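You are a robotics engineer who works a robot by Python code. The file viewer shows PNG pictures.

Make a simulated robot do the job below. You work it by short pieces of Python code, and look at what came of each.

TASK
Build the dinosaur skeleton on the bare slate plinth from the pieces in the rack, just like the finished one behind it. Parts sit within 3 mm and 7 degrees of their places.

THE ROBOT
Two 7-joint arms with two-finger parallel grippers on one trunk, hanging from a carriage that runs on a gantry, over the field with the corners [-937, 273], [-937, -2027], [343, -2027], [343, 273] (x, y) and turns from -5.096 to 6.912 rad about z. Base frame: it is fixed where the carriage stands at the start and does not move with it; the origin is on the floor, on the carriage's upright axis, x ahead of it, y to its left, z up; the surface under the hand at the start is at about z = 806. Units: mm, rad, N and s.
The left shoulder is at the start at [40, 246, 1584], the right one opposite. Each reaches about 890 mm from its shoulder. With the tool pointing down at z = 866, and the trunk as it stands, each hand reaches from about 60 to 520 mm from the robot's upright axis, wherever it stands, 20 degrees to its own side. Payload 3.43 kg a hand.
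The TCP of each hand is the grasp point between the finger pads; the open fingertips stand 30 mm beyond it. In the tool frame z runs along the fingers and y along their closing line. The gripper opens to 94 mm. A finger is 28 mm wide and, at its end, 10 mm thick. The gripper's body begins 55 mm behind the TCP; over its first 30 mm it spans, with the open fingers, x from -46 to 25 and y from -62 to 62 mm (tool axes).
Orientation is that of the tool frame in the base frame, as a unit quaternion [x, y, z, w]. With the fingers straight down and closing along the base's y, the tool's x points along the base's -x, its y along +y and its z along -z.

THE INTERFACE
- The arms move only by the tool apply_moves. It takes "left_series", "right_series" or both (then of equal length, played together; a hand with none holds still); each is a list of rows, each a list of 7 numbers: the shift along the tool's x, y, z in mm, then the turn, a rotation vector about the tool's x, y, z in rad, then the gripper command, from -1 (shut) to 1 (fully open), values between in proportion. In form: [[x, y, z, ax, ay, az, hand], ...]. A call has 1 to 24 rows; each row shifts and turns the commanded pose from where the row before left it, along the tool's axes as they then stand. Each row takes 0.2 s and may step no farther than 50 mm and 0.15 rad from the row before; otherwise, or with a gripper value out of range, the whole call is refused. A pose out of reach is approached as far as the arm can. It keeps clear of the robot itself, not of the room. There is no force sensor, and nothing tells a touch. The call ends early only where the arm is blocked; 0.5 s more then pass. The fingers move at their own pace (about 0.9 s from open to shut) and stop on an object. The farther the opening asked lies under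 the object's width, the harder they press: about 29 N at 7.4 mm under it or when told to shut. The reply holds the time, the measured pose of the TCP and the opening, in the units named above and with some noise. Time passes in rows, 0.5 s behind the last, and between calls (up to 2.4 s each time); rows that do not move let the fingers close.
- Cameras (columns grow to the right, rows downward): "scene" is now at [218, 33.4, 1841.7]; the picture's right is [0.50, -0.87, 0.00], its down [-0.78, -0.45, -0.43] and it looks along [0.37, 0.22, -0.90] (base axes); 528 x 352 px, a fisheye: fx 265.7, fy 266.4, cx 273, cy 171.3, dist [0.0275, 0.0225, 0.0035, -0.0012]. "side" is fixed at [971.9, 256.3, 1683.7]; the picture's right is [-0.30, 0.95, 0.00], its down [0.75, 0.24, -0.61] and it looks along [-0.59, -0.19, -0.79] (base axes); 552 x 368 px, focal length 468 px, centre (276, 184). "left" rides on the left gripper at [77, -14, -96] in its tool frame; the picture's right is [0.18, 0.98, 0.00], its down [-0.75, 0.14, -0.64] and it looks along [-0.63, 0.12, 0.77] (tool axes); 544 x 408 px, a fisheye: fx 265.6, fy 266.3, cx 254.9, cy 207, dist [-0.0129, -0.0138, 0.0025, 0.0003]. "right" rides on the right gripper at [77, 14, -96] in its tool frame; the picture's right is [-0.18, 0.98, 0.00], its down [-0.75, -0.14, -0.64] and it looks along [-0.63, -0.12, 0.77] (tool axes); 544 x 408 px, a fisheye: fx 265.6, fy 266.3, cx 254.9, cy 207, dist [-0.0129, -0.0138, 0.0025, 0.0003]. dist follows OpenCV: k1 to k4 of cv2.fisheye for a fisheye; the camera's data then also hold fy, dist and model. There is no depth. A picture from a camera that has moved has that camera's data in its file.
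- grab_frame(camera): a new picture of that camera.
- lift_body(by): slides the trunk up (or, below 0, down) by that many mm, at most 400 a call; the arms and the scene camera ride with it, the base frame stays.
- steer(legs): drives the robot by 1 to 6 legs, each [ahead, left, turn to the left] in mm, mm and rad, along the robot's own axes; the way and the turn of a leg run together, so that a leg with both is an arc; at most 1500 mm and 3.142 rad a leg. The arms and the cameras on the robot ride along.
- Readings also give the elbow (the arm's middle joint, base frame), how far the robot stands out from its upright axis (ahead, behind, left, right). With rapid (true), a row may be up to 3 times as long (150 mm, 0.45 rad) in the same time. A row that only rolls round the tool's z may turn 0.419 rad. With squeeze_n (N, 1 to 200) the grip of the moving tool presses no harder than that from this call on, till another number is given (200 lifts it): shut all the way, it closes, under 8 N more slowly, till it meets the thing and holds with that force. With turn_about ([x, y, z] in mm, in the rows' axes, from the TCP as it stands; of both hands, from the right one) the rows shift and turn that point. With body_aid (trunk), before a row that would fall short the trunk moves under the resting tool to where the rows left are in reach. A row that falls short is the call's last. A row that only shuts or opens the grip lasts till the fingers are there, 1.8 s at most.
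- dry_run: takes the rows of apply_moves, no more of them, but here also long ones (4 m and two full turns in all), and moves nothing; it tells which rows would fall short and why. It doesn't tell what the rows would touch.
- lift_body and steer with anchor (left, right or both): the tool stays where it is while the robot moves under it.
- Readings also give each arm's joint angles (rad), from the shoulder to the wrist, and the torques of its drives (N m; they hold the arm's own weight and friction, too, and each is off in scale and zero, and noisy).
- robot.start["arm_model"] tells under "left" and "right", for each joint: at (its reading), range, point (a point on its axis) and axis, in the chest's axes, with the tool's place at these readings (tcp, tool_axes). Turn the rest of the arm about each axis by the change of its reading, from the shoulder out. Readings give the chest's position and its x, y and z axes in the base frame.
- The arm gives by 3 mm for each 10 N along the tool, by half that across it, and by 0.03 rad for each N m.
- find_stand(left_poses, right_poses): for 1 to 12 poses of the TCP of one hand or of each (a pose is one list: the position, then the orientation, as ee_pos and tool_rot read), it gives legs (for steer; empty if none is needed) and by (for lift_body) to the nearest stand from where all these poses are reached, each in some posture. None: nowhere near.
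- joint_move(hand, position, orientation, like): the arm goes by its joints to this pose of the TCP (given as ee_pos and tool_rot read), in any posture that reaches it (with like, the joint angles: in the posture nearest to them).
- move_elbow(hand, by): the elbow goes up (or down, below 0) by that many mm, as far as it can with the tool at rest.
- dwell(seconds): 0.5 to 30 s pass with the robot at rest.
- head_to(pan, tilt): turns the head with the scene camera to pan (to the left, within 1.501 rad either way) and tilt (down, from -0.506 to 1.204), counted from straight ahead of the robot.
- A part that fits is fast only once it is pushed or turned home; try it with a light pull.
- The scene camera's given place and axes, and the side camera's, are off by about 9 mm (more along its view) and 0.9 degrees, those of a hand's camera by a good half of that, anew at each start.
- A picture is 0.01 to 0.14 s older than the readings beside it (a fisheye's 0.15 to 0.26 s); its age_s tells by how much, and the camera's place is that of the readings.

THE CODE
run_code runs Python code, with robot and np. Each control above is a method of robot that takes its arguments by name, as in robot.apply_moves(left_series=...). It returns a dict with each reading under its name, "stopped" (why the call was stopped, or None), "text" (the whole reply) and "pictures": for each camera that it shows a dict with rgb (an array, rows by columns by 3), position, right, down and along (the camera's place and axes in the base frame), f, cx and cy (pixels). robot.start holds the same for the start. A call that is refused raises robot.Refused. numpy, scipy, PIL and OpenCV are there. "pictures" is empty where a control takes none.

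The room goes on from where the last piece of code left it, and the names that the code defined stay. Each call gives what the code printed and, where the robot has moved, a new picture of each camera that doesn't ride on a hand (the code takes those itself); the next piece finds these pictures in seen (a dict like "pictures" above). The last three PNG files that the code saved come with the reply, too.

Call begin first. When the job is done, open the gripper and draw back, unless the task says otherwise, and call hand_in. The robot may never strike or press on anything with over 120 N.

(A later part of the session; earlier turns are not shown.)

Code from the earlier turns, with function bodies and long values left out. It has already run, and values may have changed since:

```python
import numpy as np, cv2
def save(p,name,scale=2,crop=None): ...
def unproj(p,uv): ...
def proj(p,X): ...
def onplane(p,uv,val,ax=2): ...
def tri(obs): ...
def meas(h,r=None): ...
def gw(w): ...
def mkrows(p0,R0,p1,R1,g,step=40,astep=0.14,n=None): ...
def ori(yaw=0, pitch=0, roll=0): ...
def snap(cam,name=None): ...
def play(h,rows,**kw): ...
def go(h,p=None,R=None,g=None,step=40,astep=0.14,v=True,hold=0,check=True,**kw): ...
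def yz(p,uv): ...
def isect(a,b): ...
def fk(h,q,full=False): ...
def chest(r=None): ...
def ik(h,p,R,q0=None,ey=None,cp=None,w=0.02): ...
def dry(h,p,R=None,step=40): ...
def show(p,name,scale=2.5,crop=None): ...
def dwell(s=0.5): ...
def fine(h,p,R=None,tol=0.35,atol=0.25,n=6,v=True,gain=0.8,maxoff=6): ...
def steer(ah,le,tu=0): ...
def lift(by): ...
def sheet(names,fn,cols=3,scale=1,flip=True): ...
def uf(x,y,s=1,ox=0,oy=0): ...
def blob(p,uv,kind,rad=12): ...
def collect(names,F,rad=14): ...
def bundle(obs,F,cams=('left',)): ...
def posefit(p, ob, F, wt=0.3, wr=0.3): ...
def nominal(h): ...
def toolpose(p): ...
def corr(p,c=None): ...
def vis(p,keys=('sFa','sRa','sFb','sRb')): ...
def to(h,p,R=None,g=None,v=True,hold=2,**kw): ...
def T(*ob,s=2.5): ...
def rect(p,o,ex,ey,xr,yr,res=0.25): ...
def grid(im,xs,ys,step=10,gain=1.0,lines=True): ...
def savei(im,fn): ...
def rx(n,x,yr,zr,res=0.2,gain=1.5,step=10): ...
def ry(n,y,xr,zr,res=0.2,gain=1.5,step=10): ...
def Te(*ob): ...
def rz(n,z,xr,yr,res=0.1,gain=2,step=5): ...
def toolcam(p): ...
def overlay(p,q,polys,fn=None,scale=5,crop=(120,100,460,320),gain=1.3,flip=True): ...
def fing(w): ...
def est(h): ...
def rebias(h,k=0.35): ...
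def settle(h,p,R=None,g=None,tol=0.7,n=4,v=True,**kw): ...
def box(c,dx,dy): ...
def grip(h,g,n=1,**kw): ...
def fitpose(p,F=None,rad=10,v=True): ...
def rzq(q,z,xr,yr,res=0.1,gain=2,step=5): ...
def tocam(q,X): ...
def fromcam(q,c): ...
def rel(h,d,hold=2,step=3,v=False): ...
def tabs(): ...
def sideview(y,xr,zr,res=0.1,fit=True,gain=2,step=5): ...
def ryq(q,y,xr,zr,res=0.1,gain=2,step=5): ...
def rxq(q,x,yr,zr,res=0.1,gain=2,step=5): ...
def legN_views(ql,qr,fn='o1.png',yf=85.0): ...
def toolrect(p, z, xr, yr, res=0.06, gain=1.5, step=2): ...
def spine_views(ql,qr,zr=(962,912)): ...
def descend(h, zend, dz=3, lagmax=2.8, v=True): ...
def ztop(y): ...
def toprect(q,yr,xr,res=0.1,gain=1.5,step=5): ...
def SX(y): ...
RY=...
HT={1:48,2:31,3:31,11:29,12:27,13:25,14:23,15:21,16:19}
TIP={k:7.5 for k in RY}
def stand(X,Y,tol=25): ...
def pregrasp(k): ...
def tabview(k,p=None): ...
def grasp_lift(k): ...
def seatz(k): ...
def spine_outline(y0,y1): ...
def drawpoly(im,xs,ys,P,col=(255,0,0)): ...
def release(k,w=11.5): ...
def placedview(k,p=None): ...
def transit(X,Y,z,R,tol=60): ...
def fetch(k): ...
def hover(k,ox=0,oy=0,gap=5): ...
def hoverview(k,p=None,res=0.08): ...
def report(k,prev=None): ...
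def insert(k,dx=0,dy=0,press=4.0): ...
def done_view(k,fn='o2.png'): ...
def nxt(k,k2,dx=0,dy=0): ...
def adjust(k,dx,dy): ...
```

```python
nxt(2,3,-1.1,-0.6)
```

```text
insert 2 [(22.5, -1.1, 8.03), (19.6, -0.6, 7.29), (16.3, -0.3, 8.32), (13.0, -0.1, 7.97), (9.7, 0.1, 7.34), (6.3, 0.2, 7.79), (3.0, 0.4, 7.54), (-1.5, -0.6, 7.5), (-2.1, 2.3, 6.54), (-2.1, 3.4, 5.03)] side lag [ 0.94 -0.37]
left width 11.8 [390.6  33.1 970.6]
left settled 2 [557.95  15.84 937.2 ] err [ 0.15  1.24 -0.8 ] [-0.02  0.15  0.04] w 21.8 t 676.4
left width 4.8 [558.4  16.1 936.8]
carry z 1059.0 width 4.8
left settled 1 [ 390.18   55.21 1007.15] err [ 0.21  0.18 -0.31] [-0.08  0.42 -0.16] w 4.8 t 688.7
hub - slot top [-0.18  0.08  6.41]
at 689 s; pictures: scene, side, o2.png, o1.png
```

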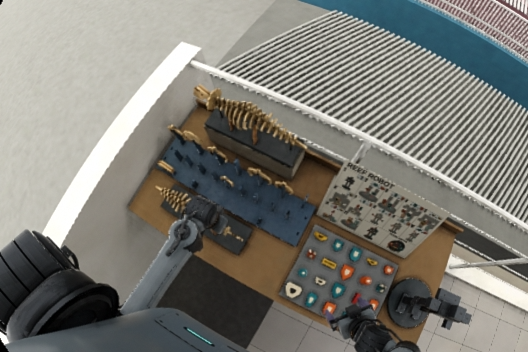

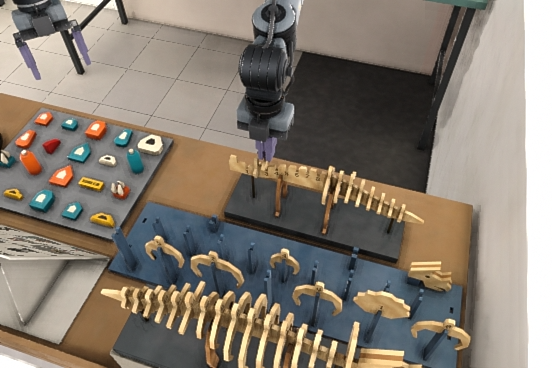

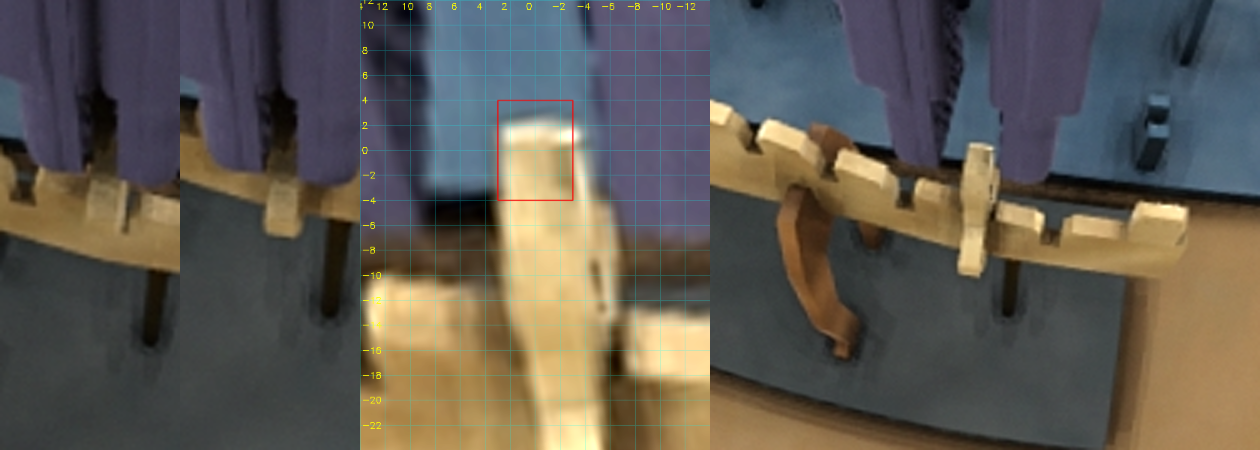

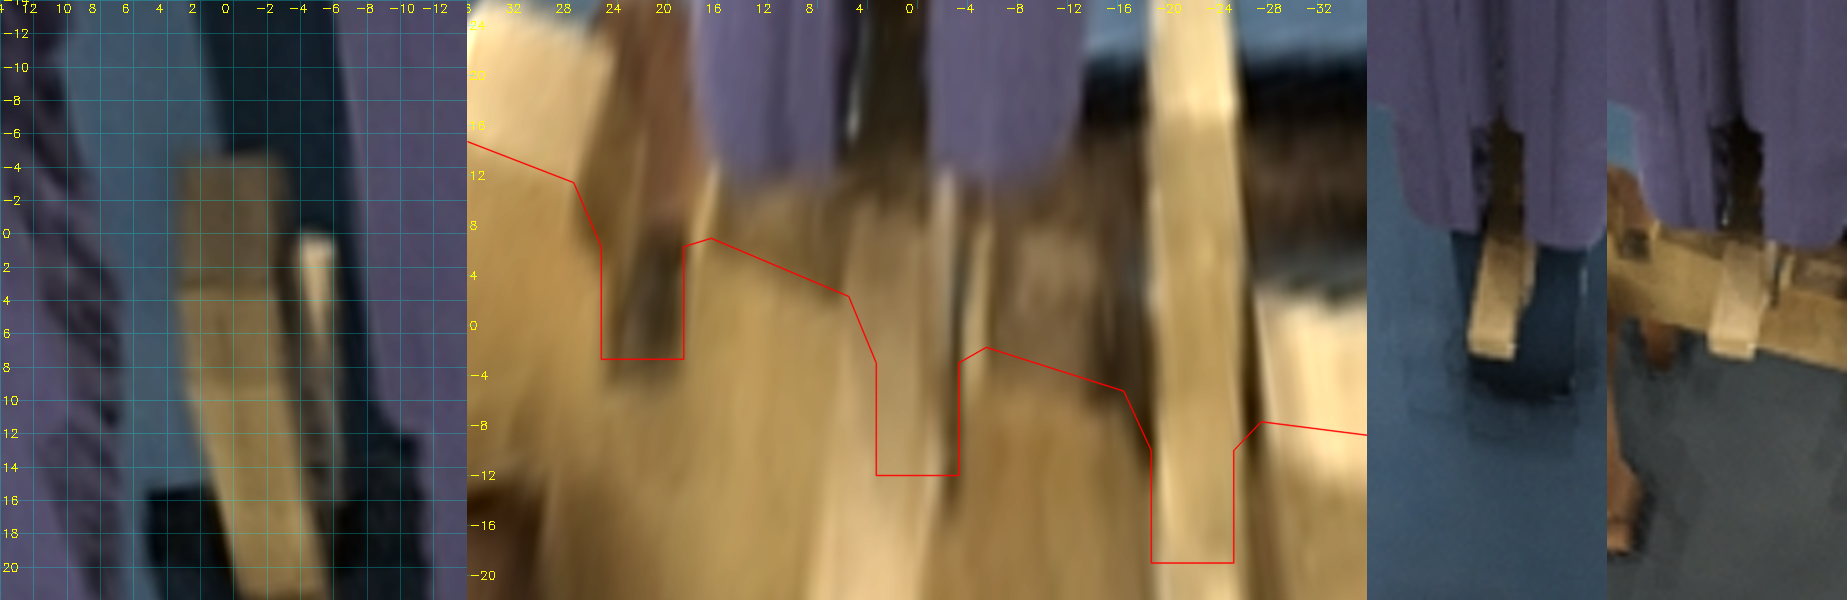

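```python
insert.__defaults__=(0,0,6.5)
nxt(3,4,-0.3,-0.2)
```

```text
insert 3 [(24.1, 0.0, 8.12), (21.7, 1.1, 7.82), (17.1, -0.0, 7.8), (14.1, 0.5, 7.52), (10.9, 0.8, 8.46), (8.6, 2.0, 8.18), (4.8, 1.8, 7.63), (1.1, 1.5, 7.67), (0.8, 4.7, 5.81)] side lag [ 0.37 -0.24]
left width 11.6 [391.6  54.8 979.8]
chest [ 149.2  -46.6 1616.7] [ 1. -0.  0.] [148.5, -47.2, -0.001]
left settled 1 [557.85 145.32 937.77] err [ 0.05  0.12 -0.23] [ 0.32 -0.    0.04] w 22.0 t 710.3
left width 5.0 [558.1 144.5 937.4]
carry z 1087.0 width 5.0
chest [ 150.6 -152.2 1615. ] [1. 0. 0.] [150.2, -151.8, 0.001]
left settled 1 [ 390.47   77.08 1017.74] err [0.32 0.05 0.6 ] [-0.16 -0.05  0.12] w 5.0 t 726.8
hub - slot top [ 0.34 -0.09  7.08]
at 727 s; pictures: scene, side, o2.png, o1.png
```

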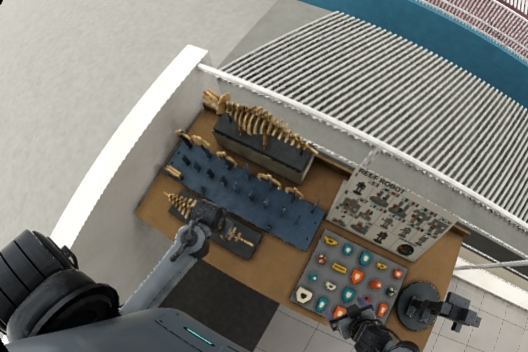

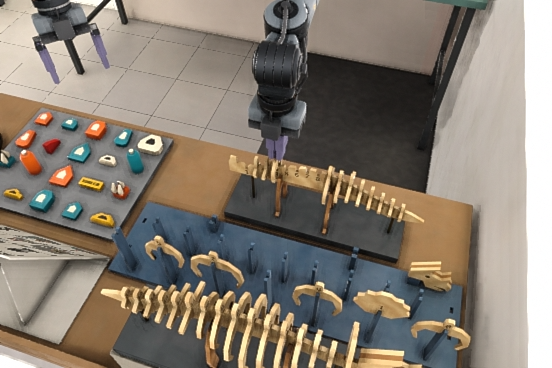

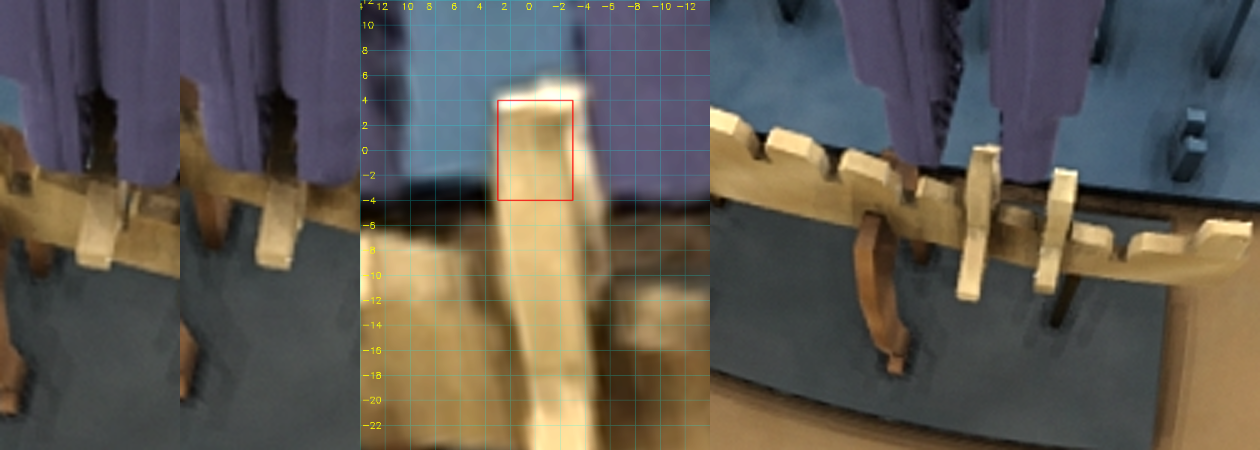

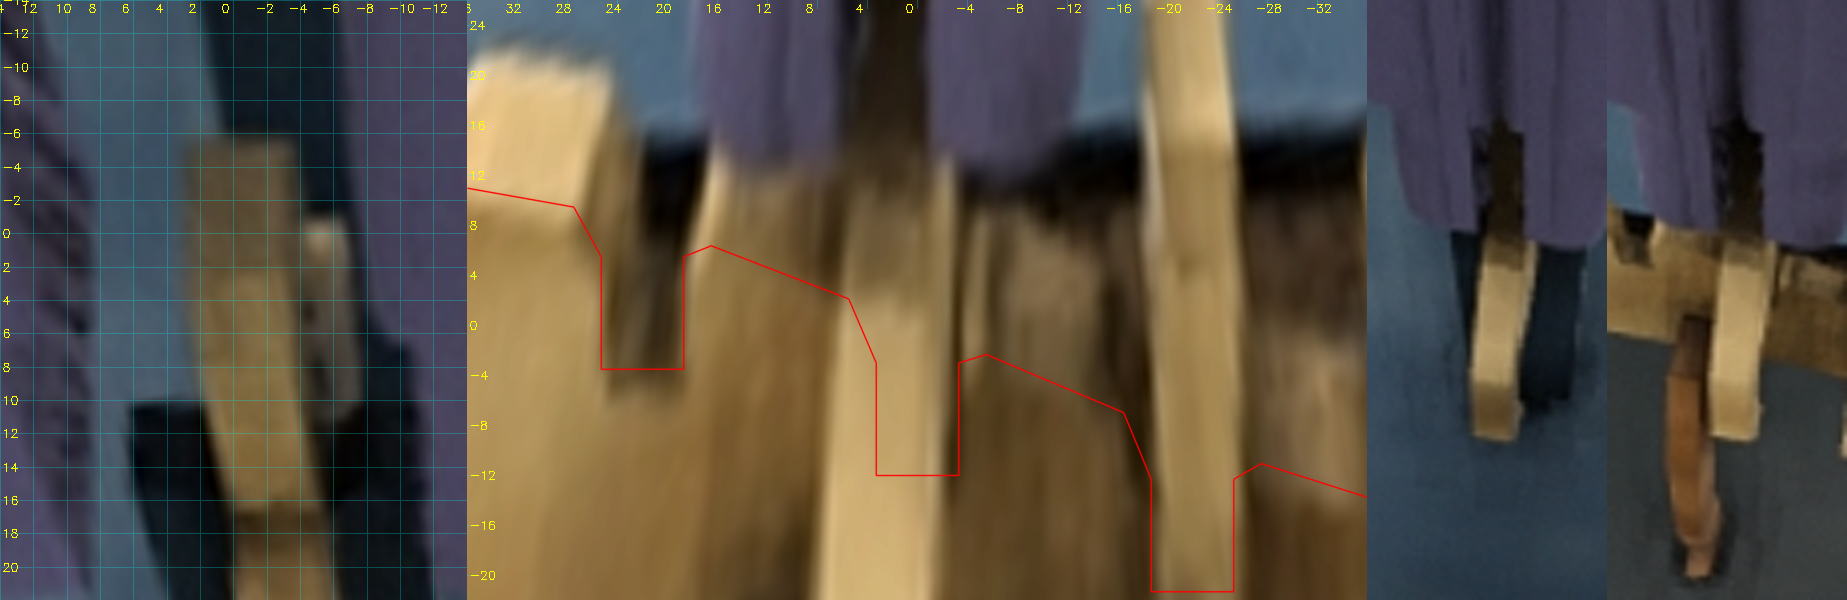

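```python
nxt(4,5,-1.6,-0.3)
```

```text
insert 4 [(23.7, -0.6, 8.46), (21.7, 0.9, 8.23), (18.4, 1.1, 7.76), (15.3, 1.5, 7.54), (11.7, 1.4, 7.77), (8.3, 1.5, 8.17), (4.4, 1.1, 7.35), (0.6, 0.8, 7.7), (0.9, 4.6, 5.02)] side lag [ 0.33 -0.05]
left width 11.7 [388.7  76.9 989.1]
chest [ 174.6 -261.9 1615.6] [ 1. -0.  0.] [176.9, -261.0, -0.004]
left settled 2 [629.07 -68.62 987.94] err [ 1.27 -0.02 -0.26] [0.12 0.3  0.08] w 21.7 t 749.0
left width 5.0 [629.1 -68.  987.4]
carry z 1087.0 width 5.0
chest [ 150.9 -130.9 1615.7] [1. 0. 0.] [153.0, -127.7, -0.005]
left settled 2 [ 390.22   98.91 1024.31] err [-0.1  -0.12 -0.46] [ 0.08  0.13 -0.03] w 5.0 t 765.7
hub - slot top [-0.21 -0.04  5.3 ]
at 766 s; pictures: scene, side, o2.png, o1.png
```

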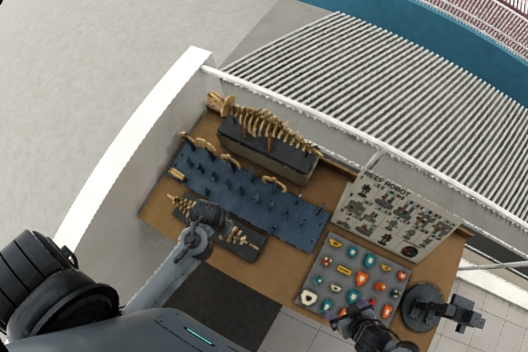

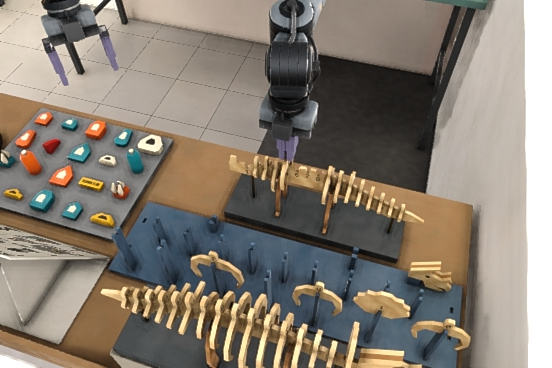

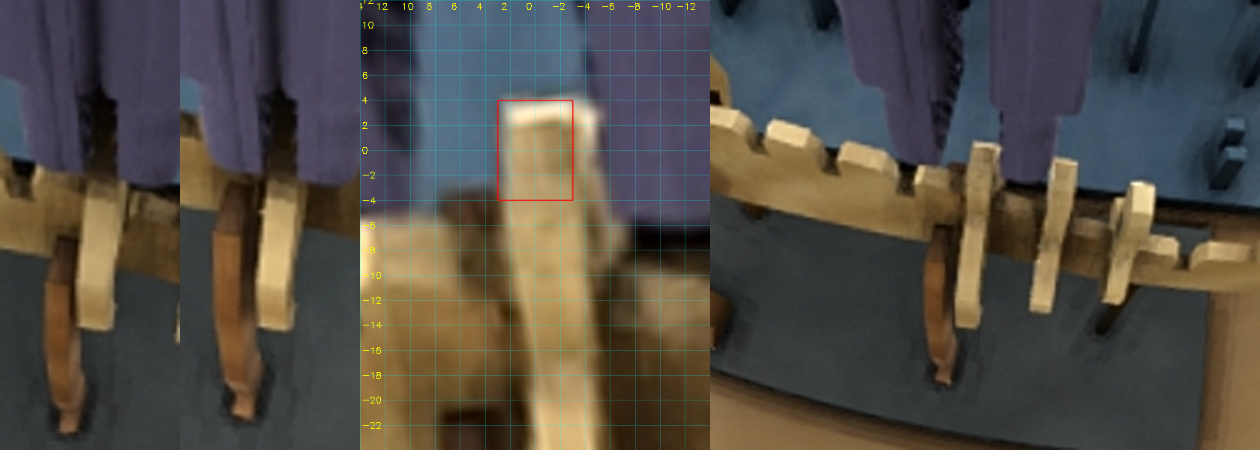

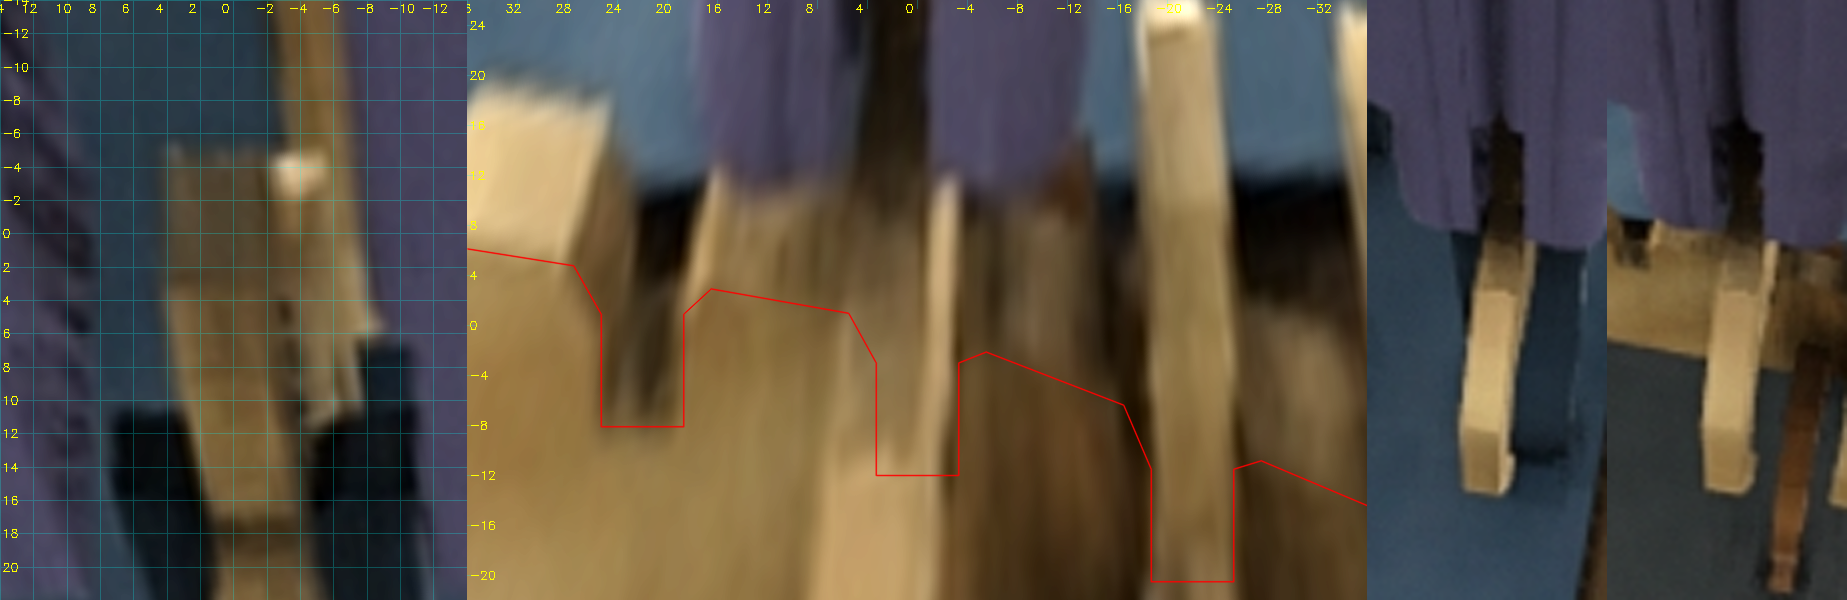

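```python
nxt(5,6,-0.5,0.1)
```

```text
insert 5 [(23.2, 0.2, 8.49), (20.5, 1.0, 7.84), (15.8, -0.2, 8.38), (12.5, -0.1, 8.15), (8.5, -0.6, 7.84), (5.9, 0.4, 7.48), (2.1, 0.0, 7.93), (-1.7, -0.3, 7.63), (-2.0, 3.0, 6.41), (-2.3, 4.2, 4.35)] side lag [-0.1   0.15]
left width 11.7 [389.8  99.4 994.8]
chest [ 175.5   34.5 1615.7] [1. 0. 0.] [171.8, 36.3, 0.003]
left settled 0 [627.55 225.89 988.95] err [-0.25 -0.51  0.75] [-0.01  0.12  0.12] w 21.9 t 787.4
left width 5.0 [628.  225.5 989.1]
carry z 1097.0 width 5.0
chest [ 150.1 -109.7 1615.6] [ 1. -0.  0.] [148.7, -109.7, -0.001]
left settled 2 [ 390.15  120.95 1028.35] err [-0.35 -0.08 -1.16] [-0.03  0.2   0.04] w 5.0 t 804.6
hub - slot top [-0.5  -0.11  4.59]
at 805 s; pictures: scene, side, o2.png, o1.png
```

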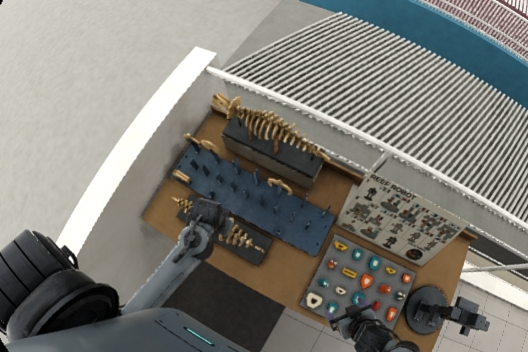

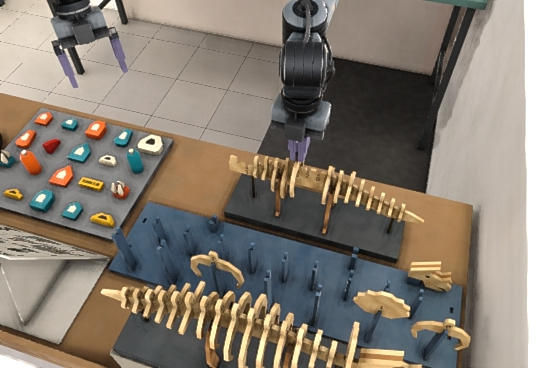

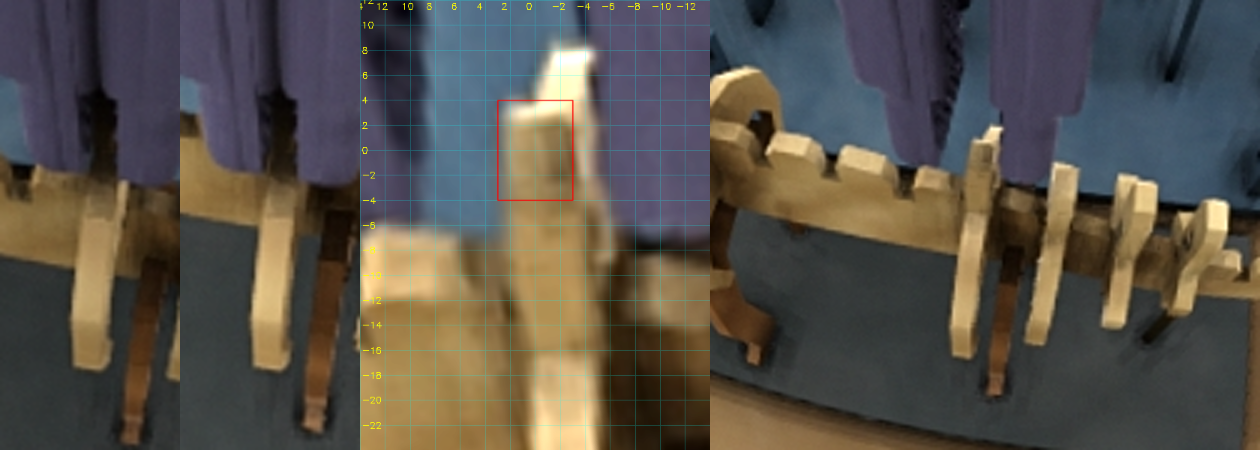

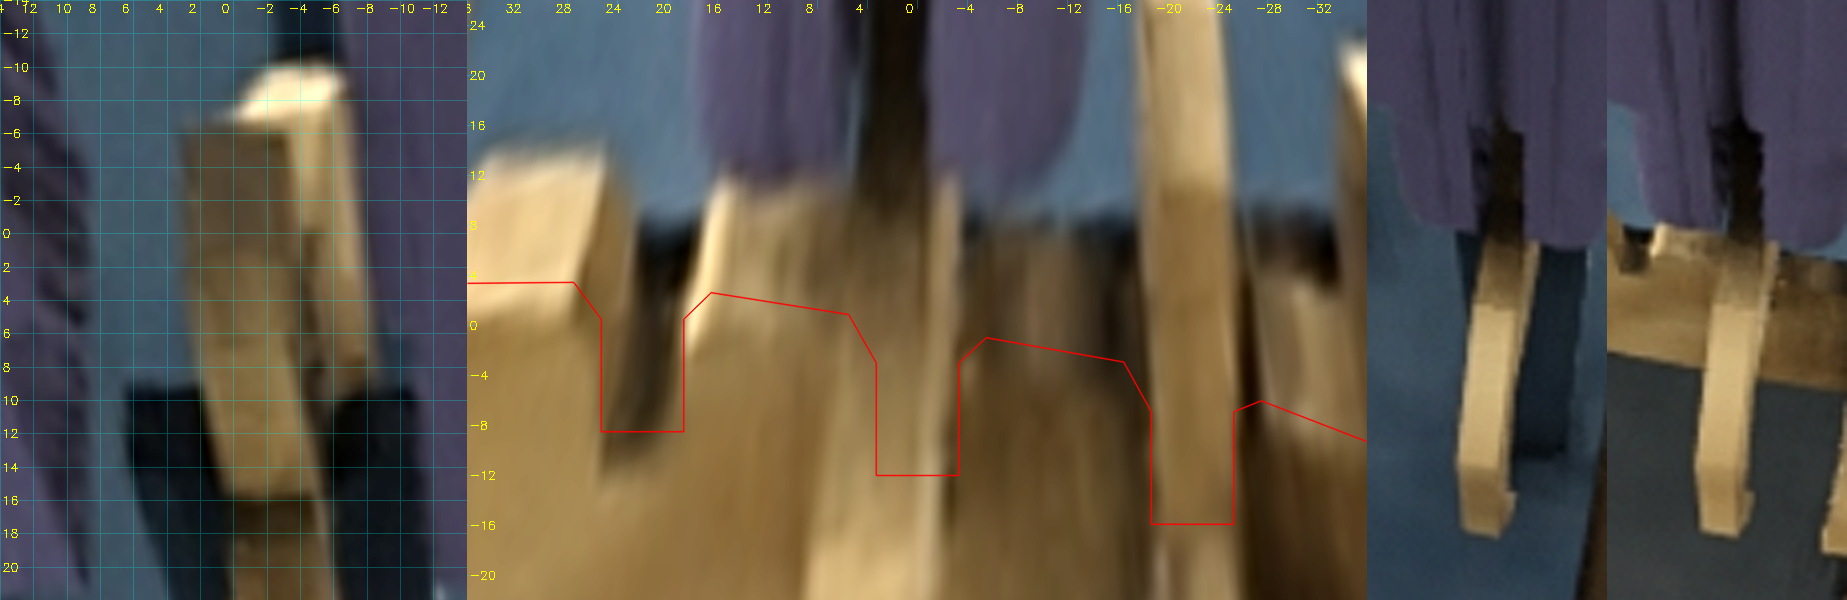

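```python
adjust(6,-2.3,0.2)
```

```text
[-2.6   0.67  4.68]
at 805 s; pictures: scene, side, o1.png
```

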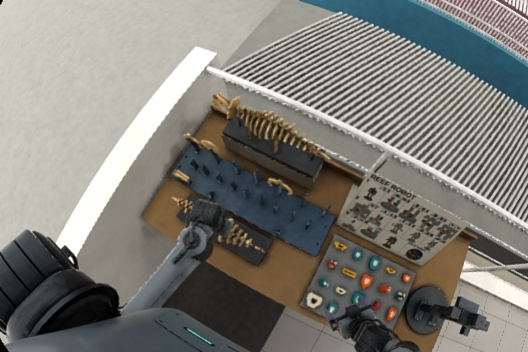

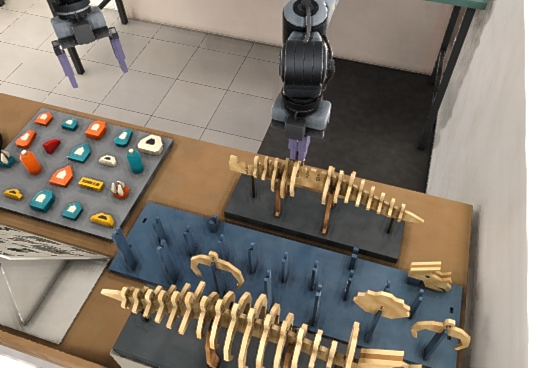

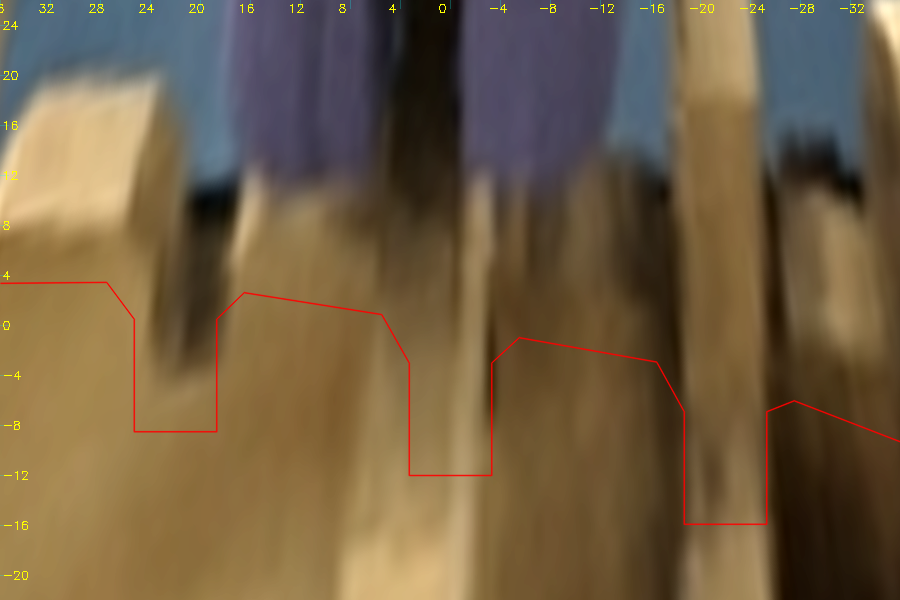

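```python
nxt(6,7,0.2,-0.2)
```

```text
insert 6 [(23.2, 0.5, 8.18), (20.6, 1.3, 8.17), (16.5, 0.8, 8.02), (13.4, 1.2, 8.22), (8.8, 0.0, 7.73), (6.6, 1.4, 7.96), (2.4, 0.7, 7.55), (-1.1, 0.7, 8.39), (-2.2, 3.1, 6.67), (-2.2, 4.3, 5.81)] side lag [ 1.33 -0.01]
left width 12.0 [ 388.9  121.3 1000.2]
chest [ 175.8 -153.5 1615.6] [ 1. -0.  0.] [176.2, -154.2, 0.003]
left settled 1 [627.38  34.58 987.81] err [-0.42 -0.42 -0.39] [-0.12 -0.07  0.01] w 21.7 t 827.1
left width 4.9 [628.1  33.9 987.6]
carry z 1104.0 width 4.9
chest [ 150.3  -87.  1615.3] [ 1. -0.  0.] [153.1, -88.5, -0.001]
left settled 0 [ 391.24  143.36 1031.59] err [0.57 0.33 0.28] [-0.25 -0.09 -0.07] w 4.9 t 842.6
hub - slot top [0.59 0.09 5.22]
at 843 s; pictures: scene, side, o2.png, o1.png
```

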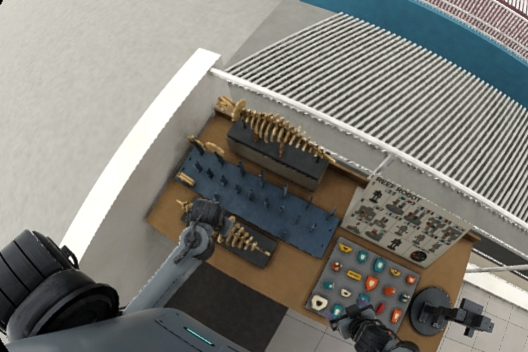

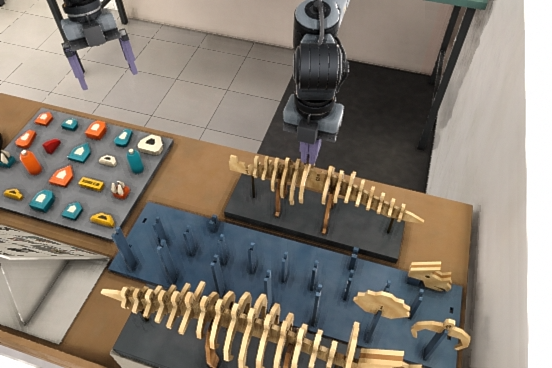

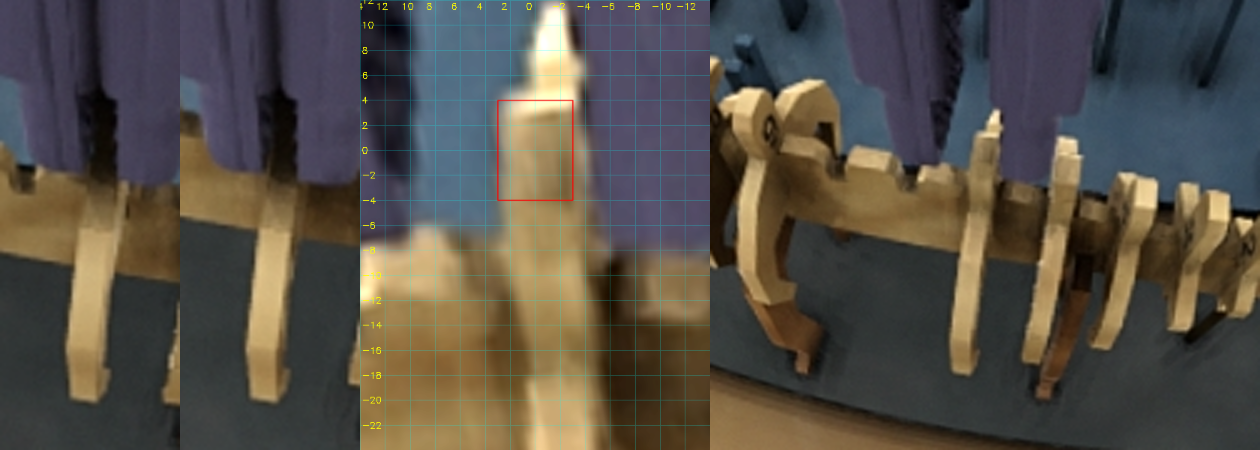

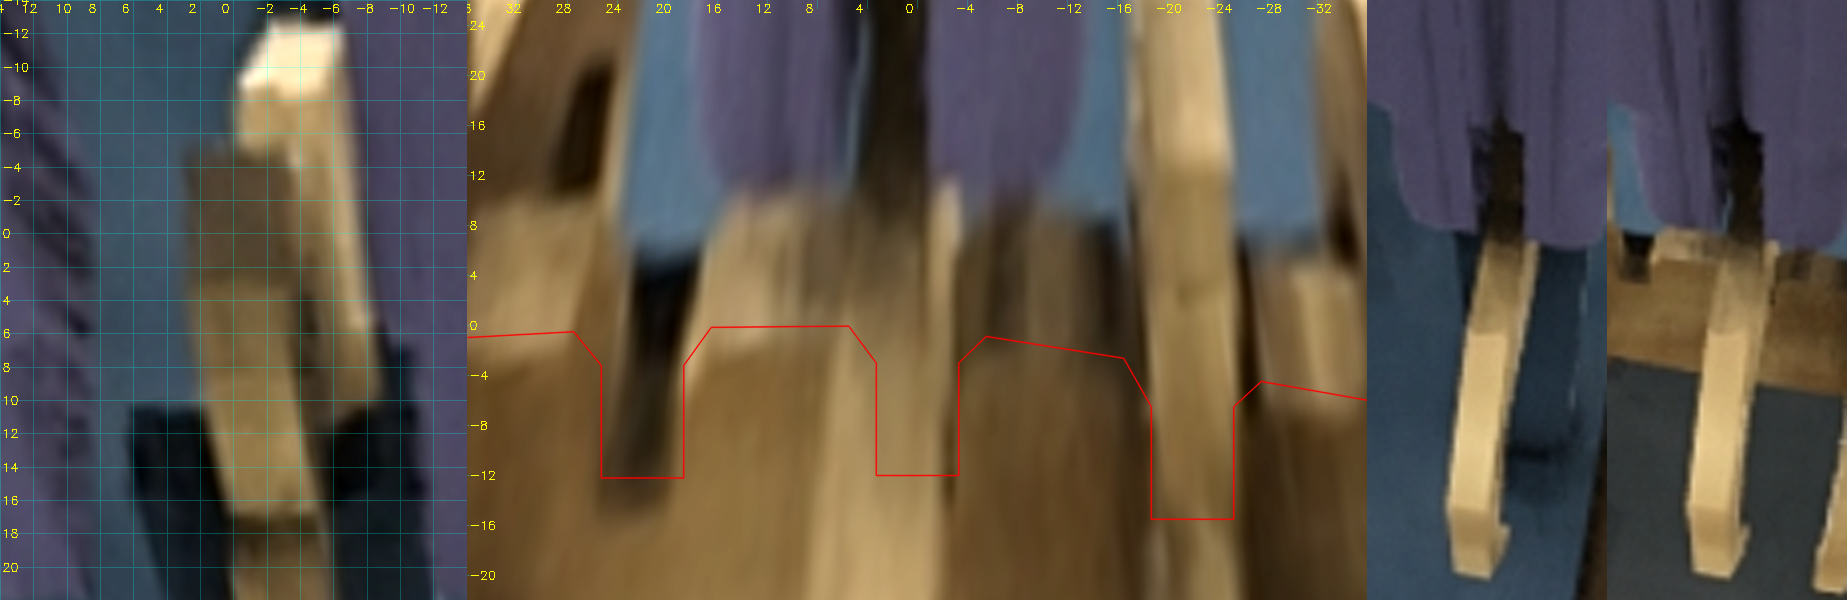

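```python
nxt(7,8,-1.4,0)
```

```text
insert 7 [(22.7, 0.1, 7.36), (17.8, -1.3, 7.91), (15.1, -0.5, 7.7), (11.3, -0.8, 8.08), (9.0, 0.4, 7.8), (5.0, -0.1, 8.6), (1.6, 0.0, 7.79), (-1.5, 0.4, 7.27), (-1.7, 3.7, 4.56)] side lag [0.52 0.66]
left width 11.8 [ 389.6  142.7 1001.9]
chest [ 175.   110.9 1616.5] [1. 0. 0.] [174.4, 110.8, -0.0]
left settled 1 [628.   437.83 987.82] err [ 0.2  -0.57 -0.38] [ 0.17  0.16 -0.21] w 22.0 t 864.1
left width 5.0 [627.8 437.5 987.7]
carry z 1092.0 width 5.0
chest [ 149.   -68.3 1616.3] [1. 0. 0.] [148.3, -67.5, -0.008]
left settled 0 [ 390.25  165.62 1031.02] err [-0.6   0.59 -0.17] [ 0.16 -0.05  0.11] w 5.0 t 879.4
hub - slot top [-0.5   0.67  4.87]
at 879 s; pictures: scene, side, o2.png, o1.png
```

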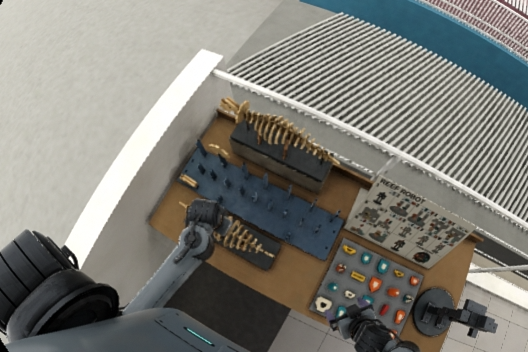

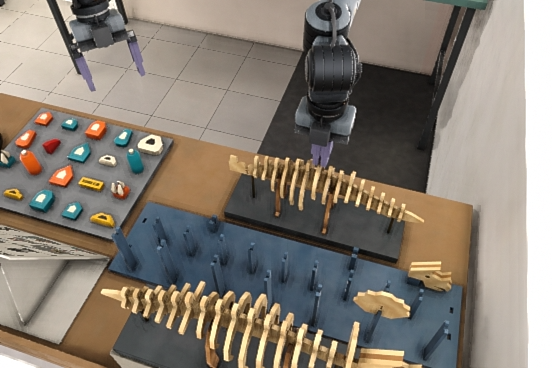

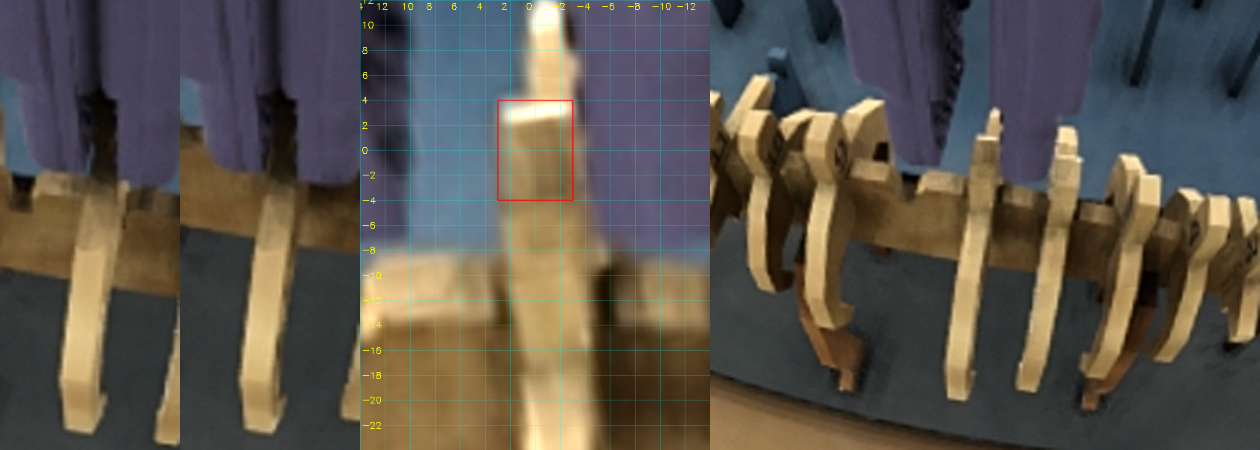

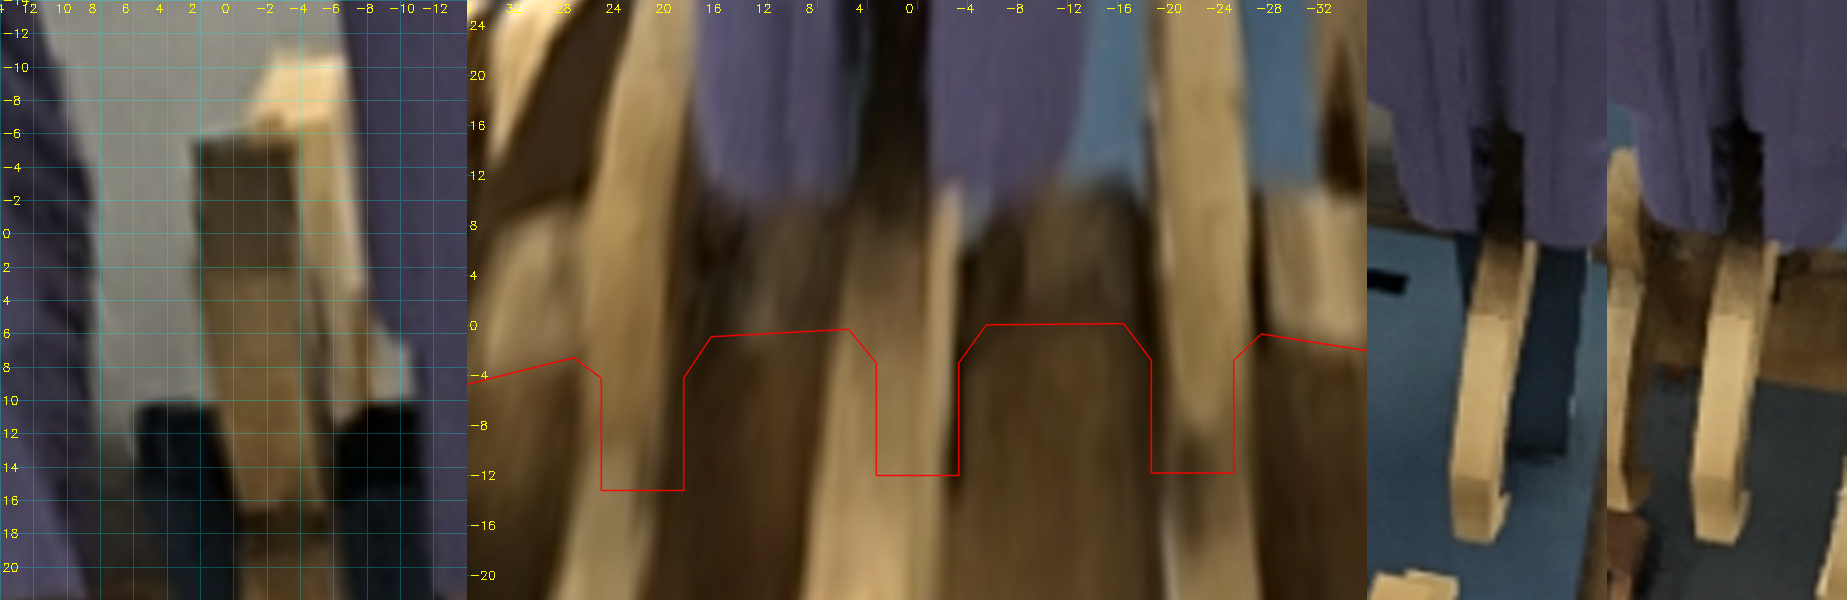

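```python
nxt(8,None,-1.2,-0.4)
a=rx('e2',624.9,(390,275),(1015,920),0.15,gain=1.4,step=5); b=rx('d0',478.9,(480,365),(905,810),0.15,gain=1.6,step=5)
savei(np.hstack([a,b]),'o1.png')
print(T(('d2',196,614),('d3',94,568),('d0',652,759),('d1',373,685)))
```

```text
insert 8 [(22.5, 0.0, 7.93), (18.7, -0.3, 7.71), (15.5, 0.0, 7.97), (11.9, -0.0, 7.38), (8.1, -0.4, 8.04), (5.5, 0.5, 7.68), (1.7, 0.2, 7.68), (-2.1, -0.1, 7.52), (-2.7, 2.9, 5.73), (-2.7, 3.8, 4.63)] side lag [1.46 1.17]
left width 12.1 [ 389.3  166.  1001.6]
(array([478.07, 415.46, 864.21]), [0.29667326344182904, 0.5011042727329111, 0.9711850986282908, 0.4822247898935222])
at 892 s; pictures: scene, side, o2.png, o1.png
```

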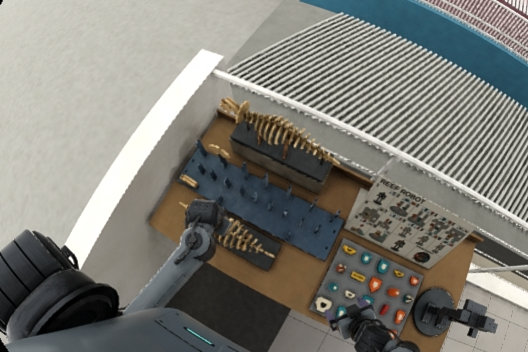

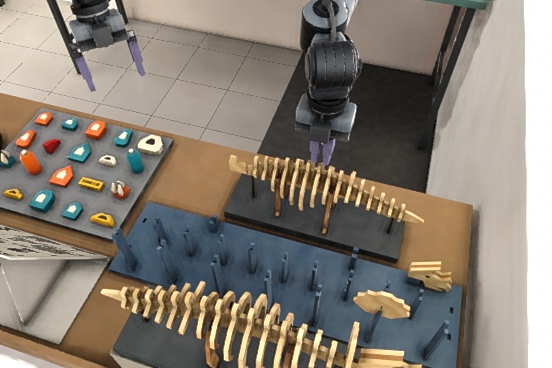

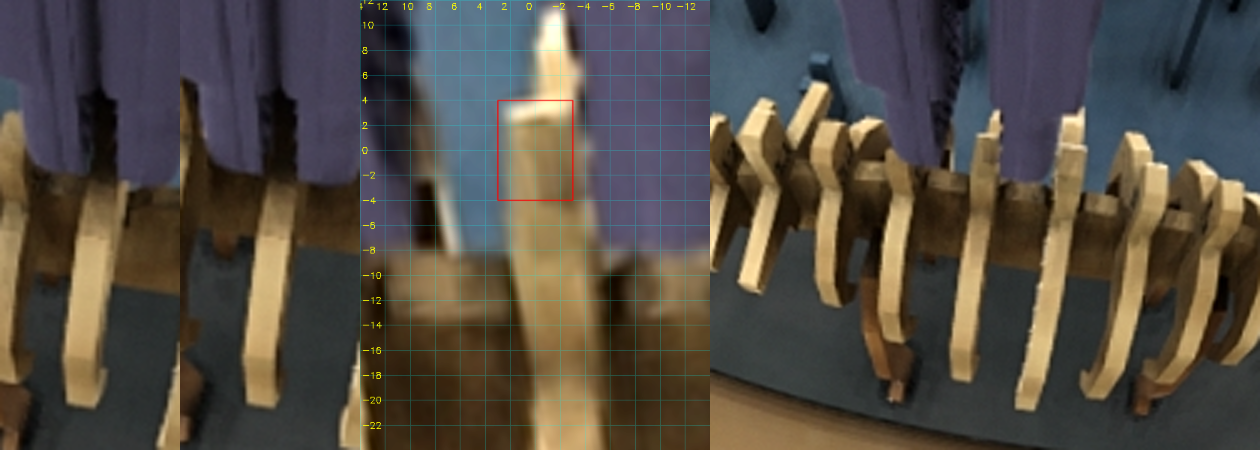

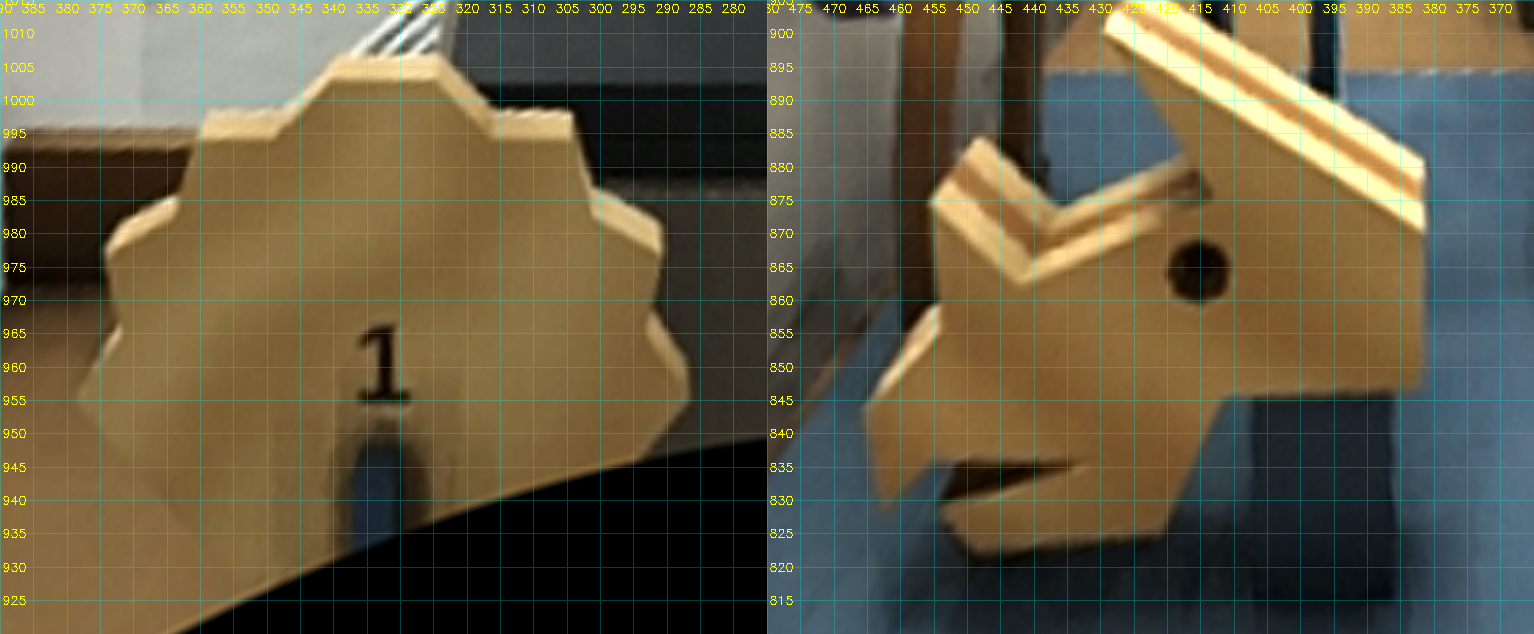

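```python
HT[1]=52; TIP[1]=33; RY[1]=332.0
fetch(1); hover(1); report(1)
```

```text
chest [ 174.1  112.9 1615.7] [ 1. -0.  0.] [177.0, 112.7, 0.004]
left settled 2 [ 628.23  331.56 1013.77] err [ 0.43 -0.44  0.07] [-0.11 -0.15 -0.03] w 22.1 t 903.5
left width 5.2 [ 628.2  331.3 1013.5]
carry z 1084.5 width 5.2
chest [ 149.1 -218.9 1616.4] [1.   0.01 0.  ] [148.4, -217.3, -0.008]
left settled 2 [ 389.44   10.31 1022.51] err [-0.18 -0.72 -0.26] [ 0.11 -0.08 -0.16] w 5.2 t 921.1
hub - slot top [-0.05 -0.51  5.28]
at 921 s; pictures: scene, side, o1.png
```

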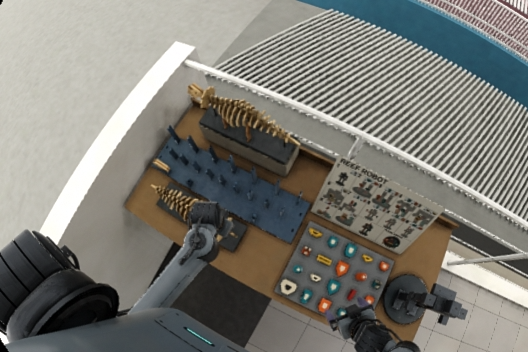

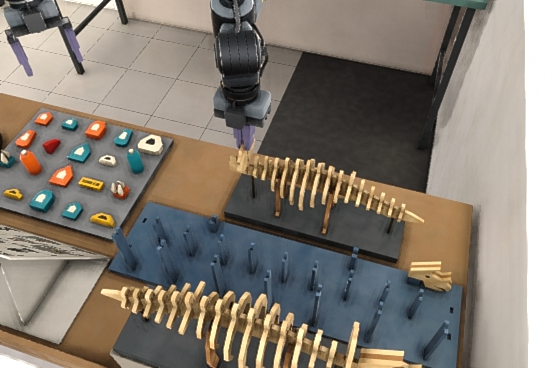

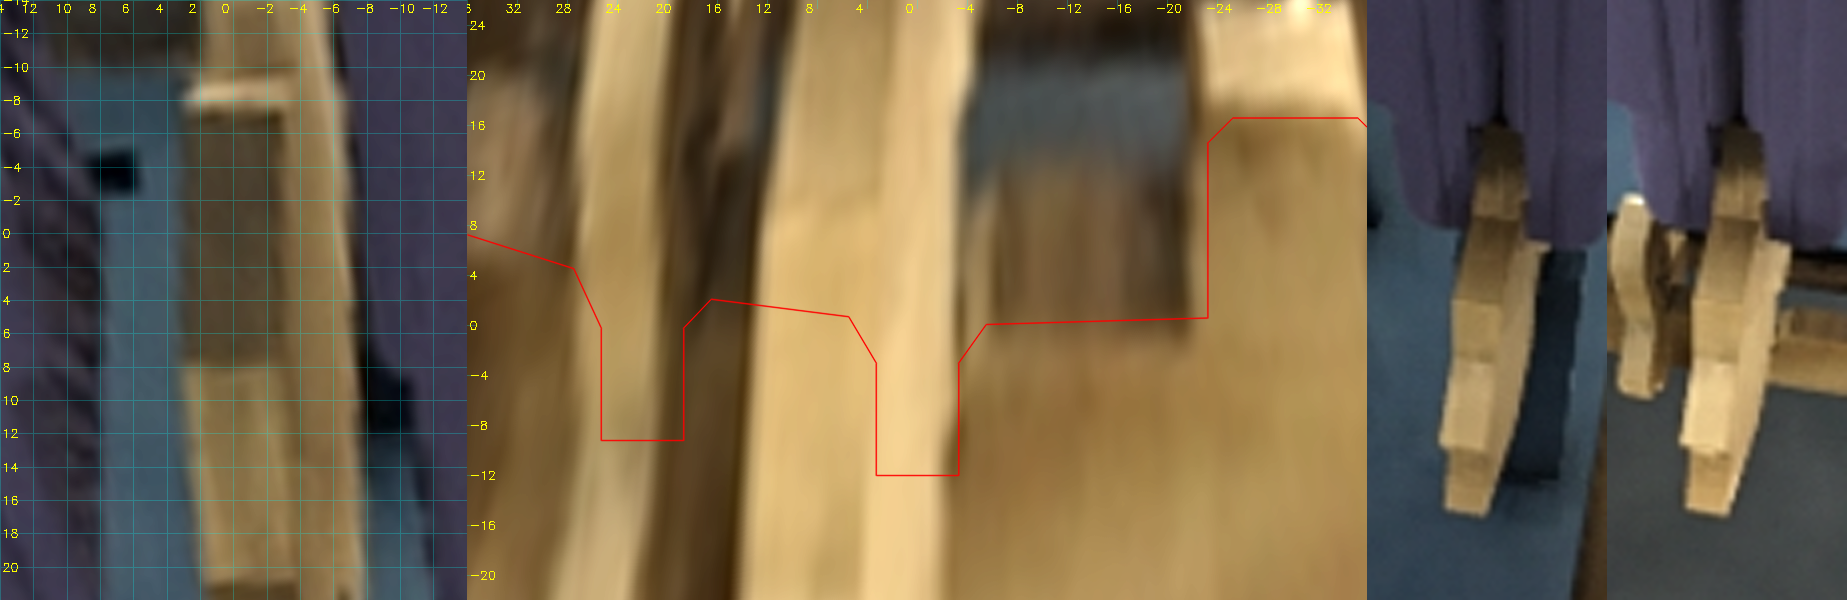

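```python
insert.__defaults__=(0,0,5.0)
nxt(1,None,0.2,0.1)
```

```text
insert 1 [(22.3, -0.6, 8.48), (20.5, 1.1, 8.21), (16.8, 0.8, 7.9), (13.2, 0.8, 7.93), (10.8, 1.9, 7.79), (5.8, 0.4, 7.63), (2.3, 0.4, 7.81), (-0.4, 1.1, 7.81), (-2.1, 2.9, 6.62)] side lag [-0.11  1.06]
left width 11.3 [389.2  11.8 993.2]
at 933 s; pictures: scene, side, o2.png
```

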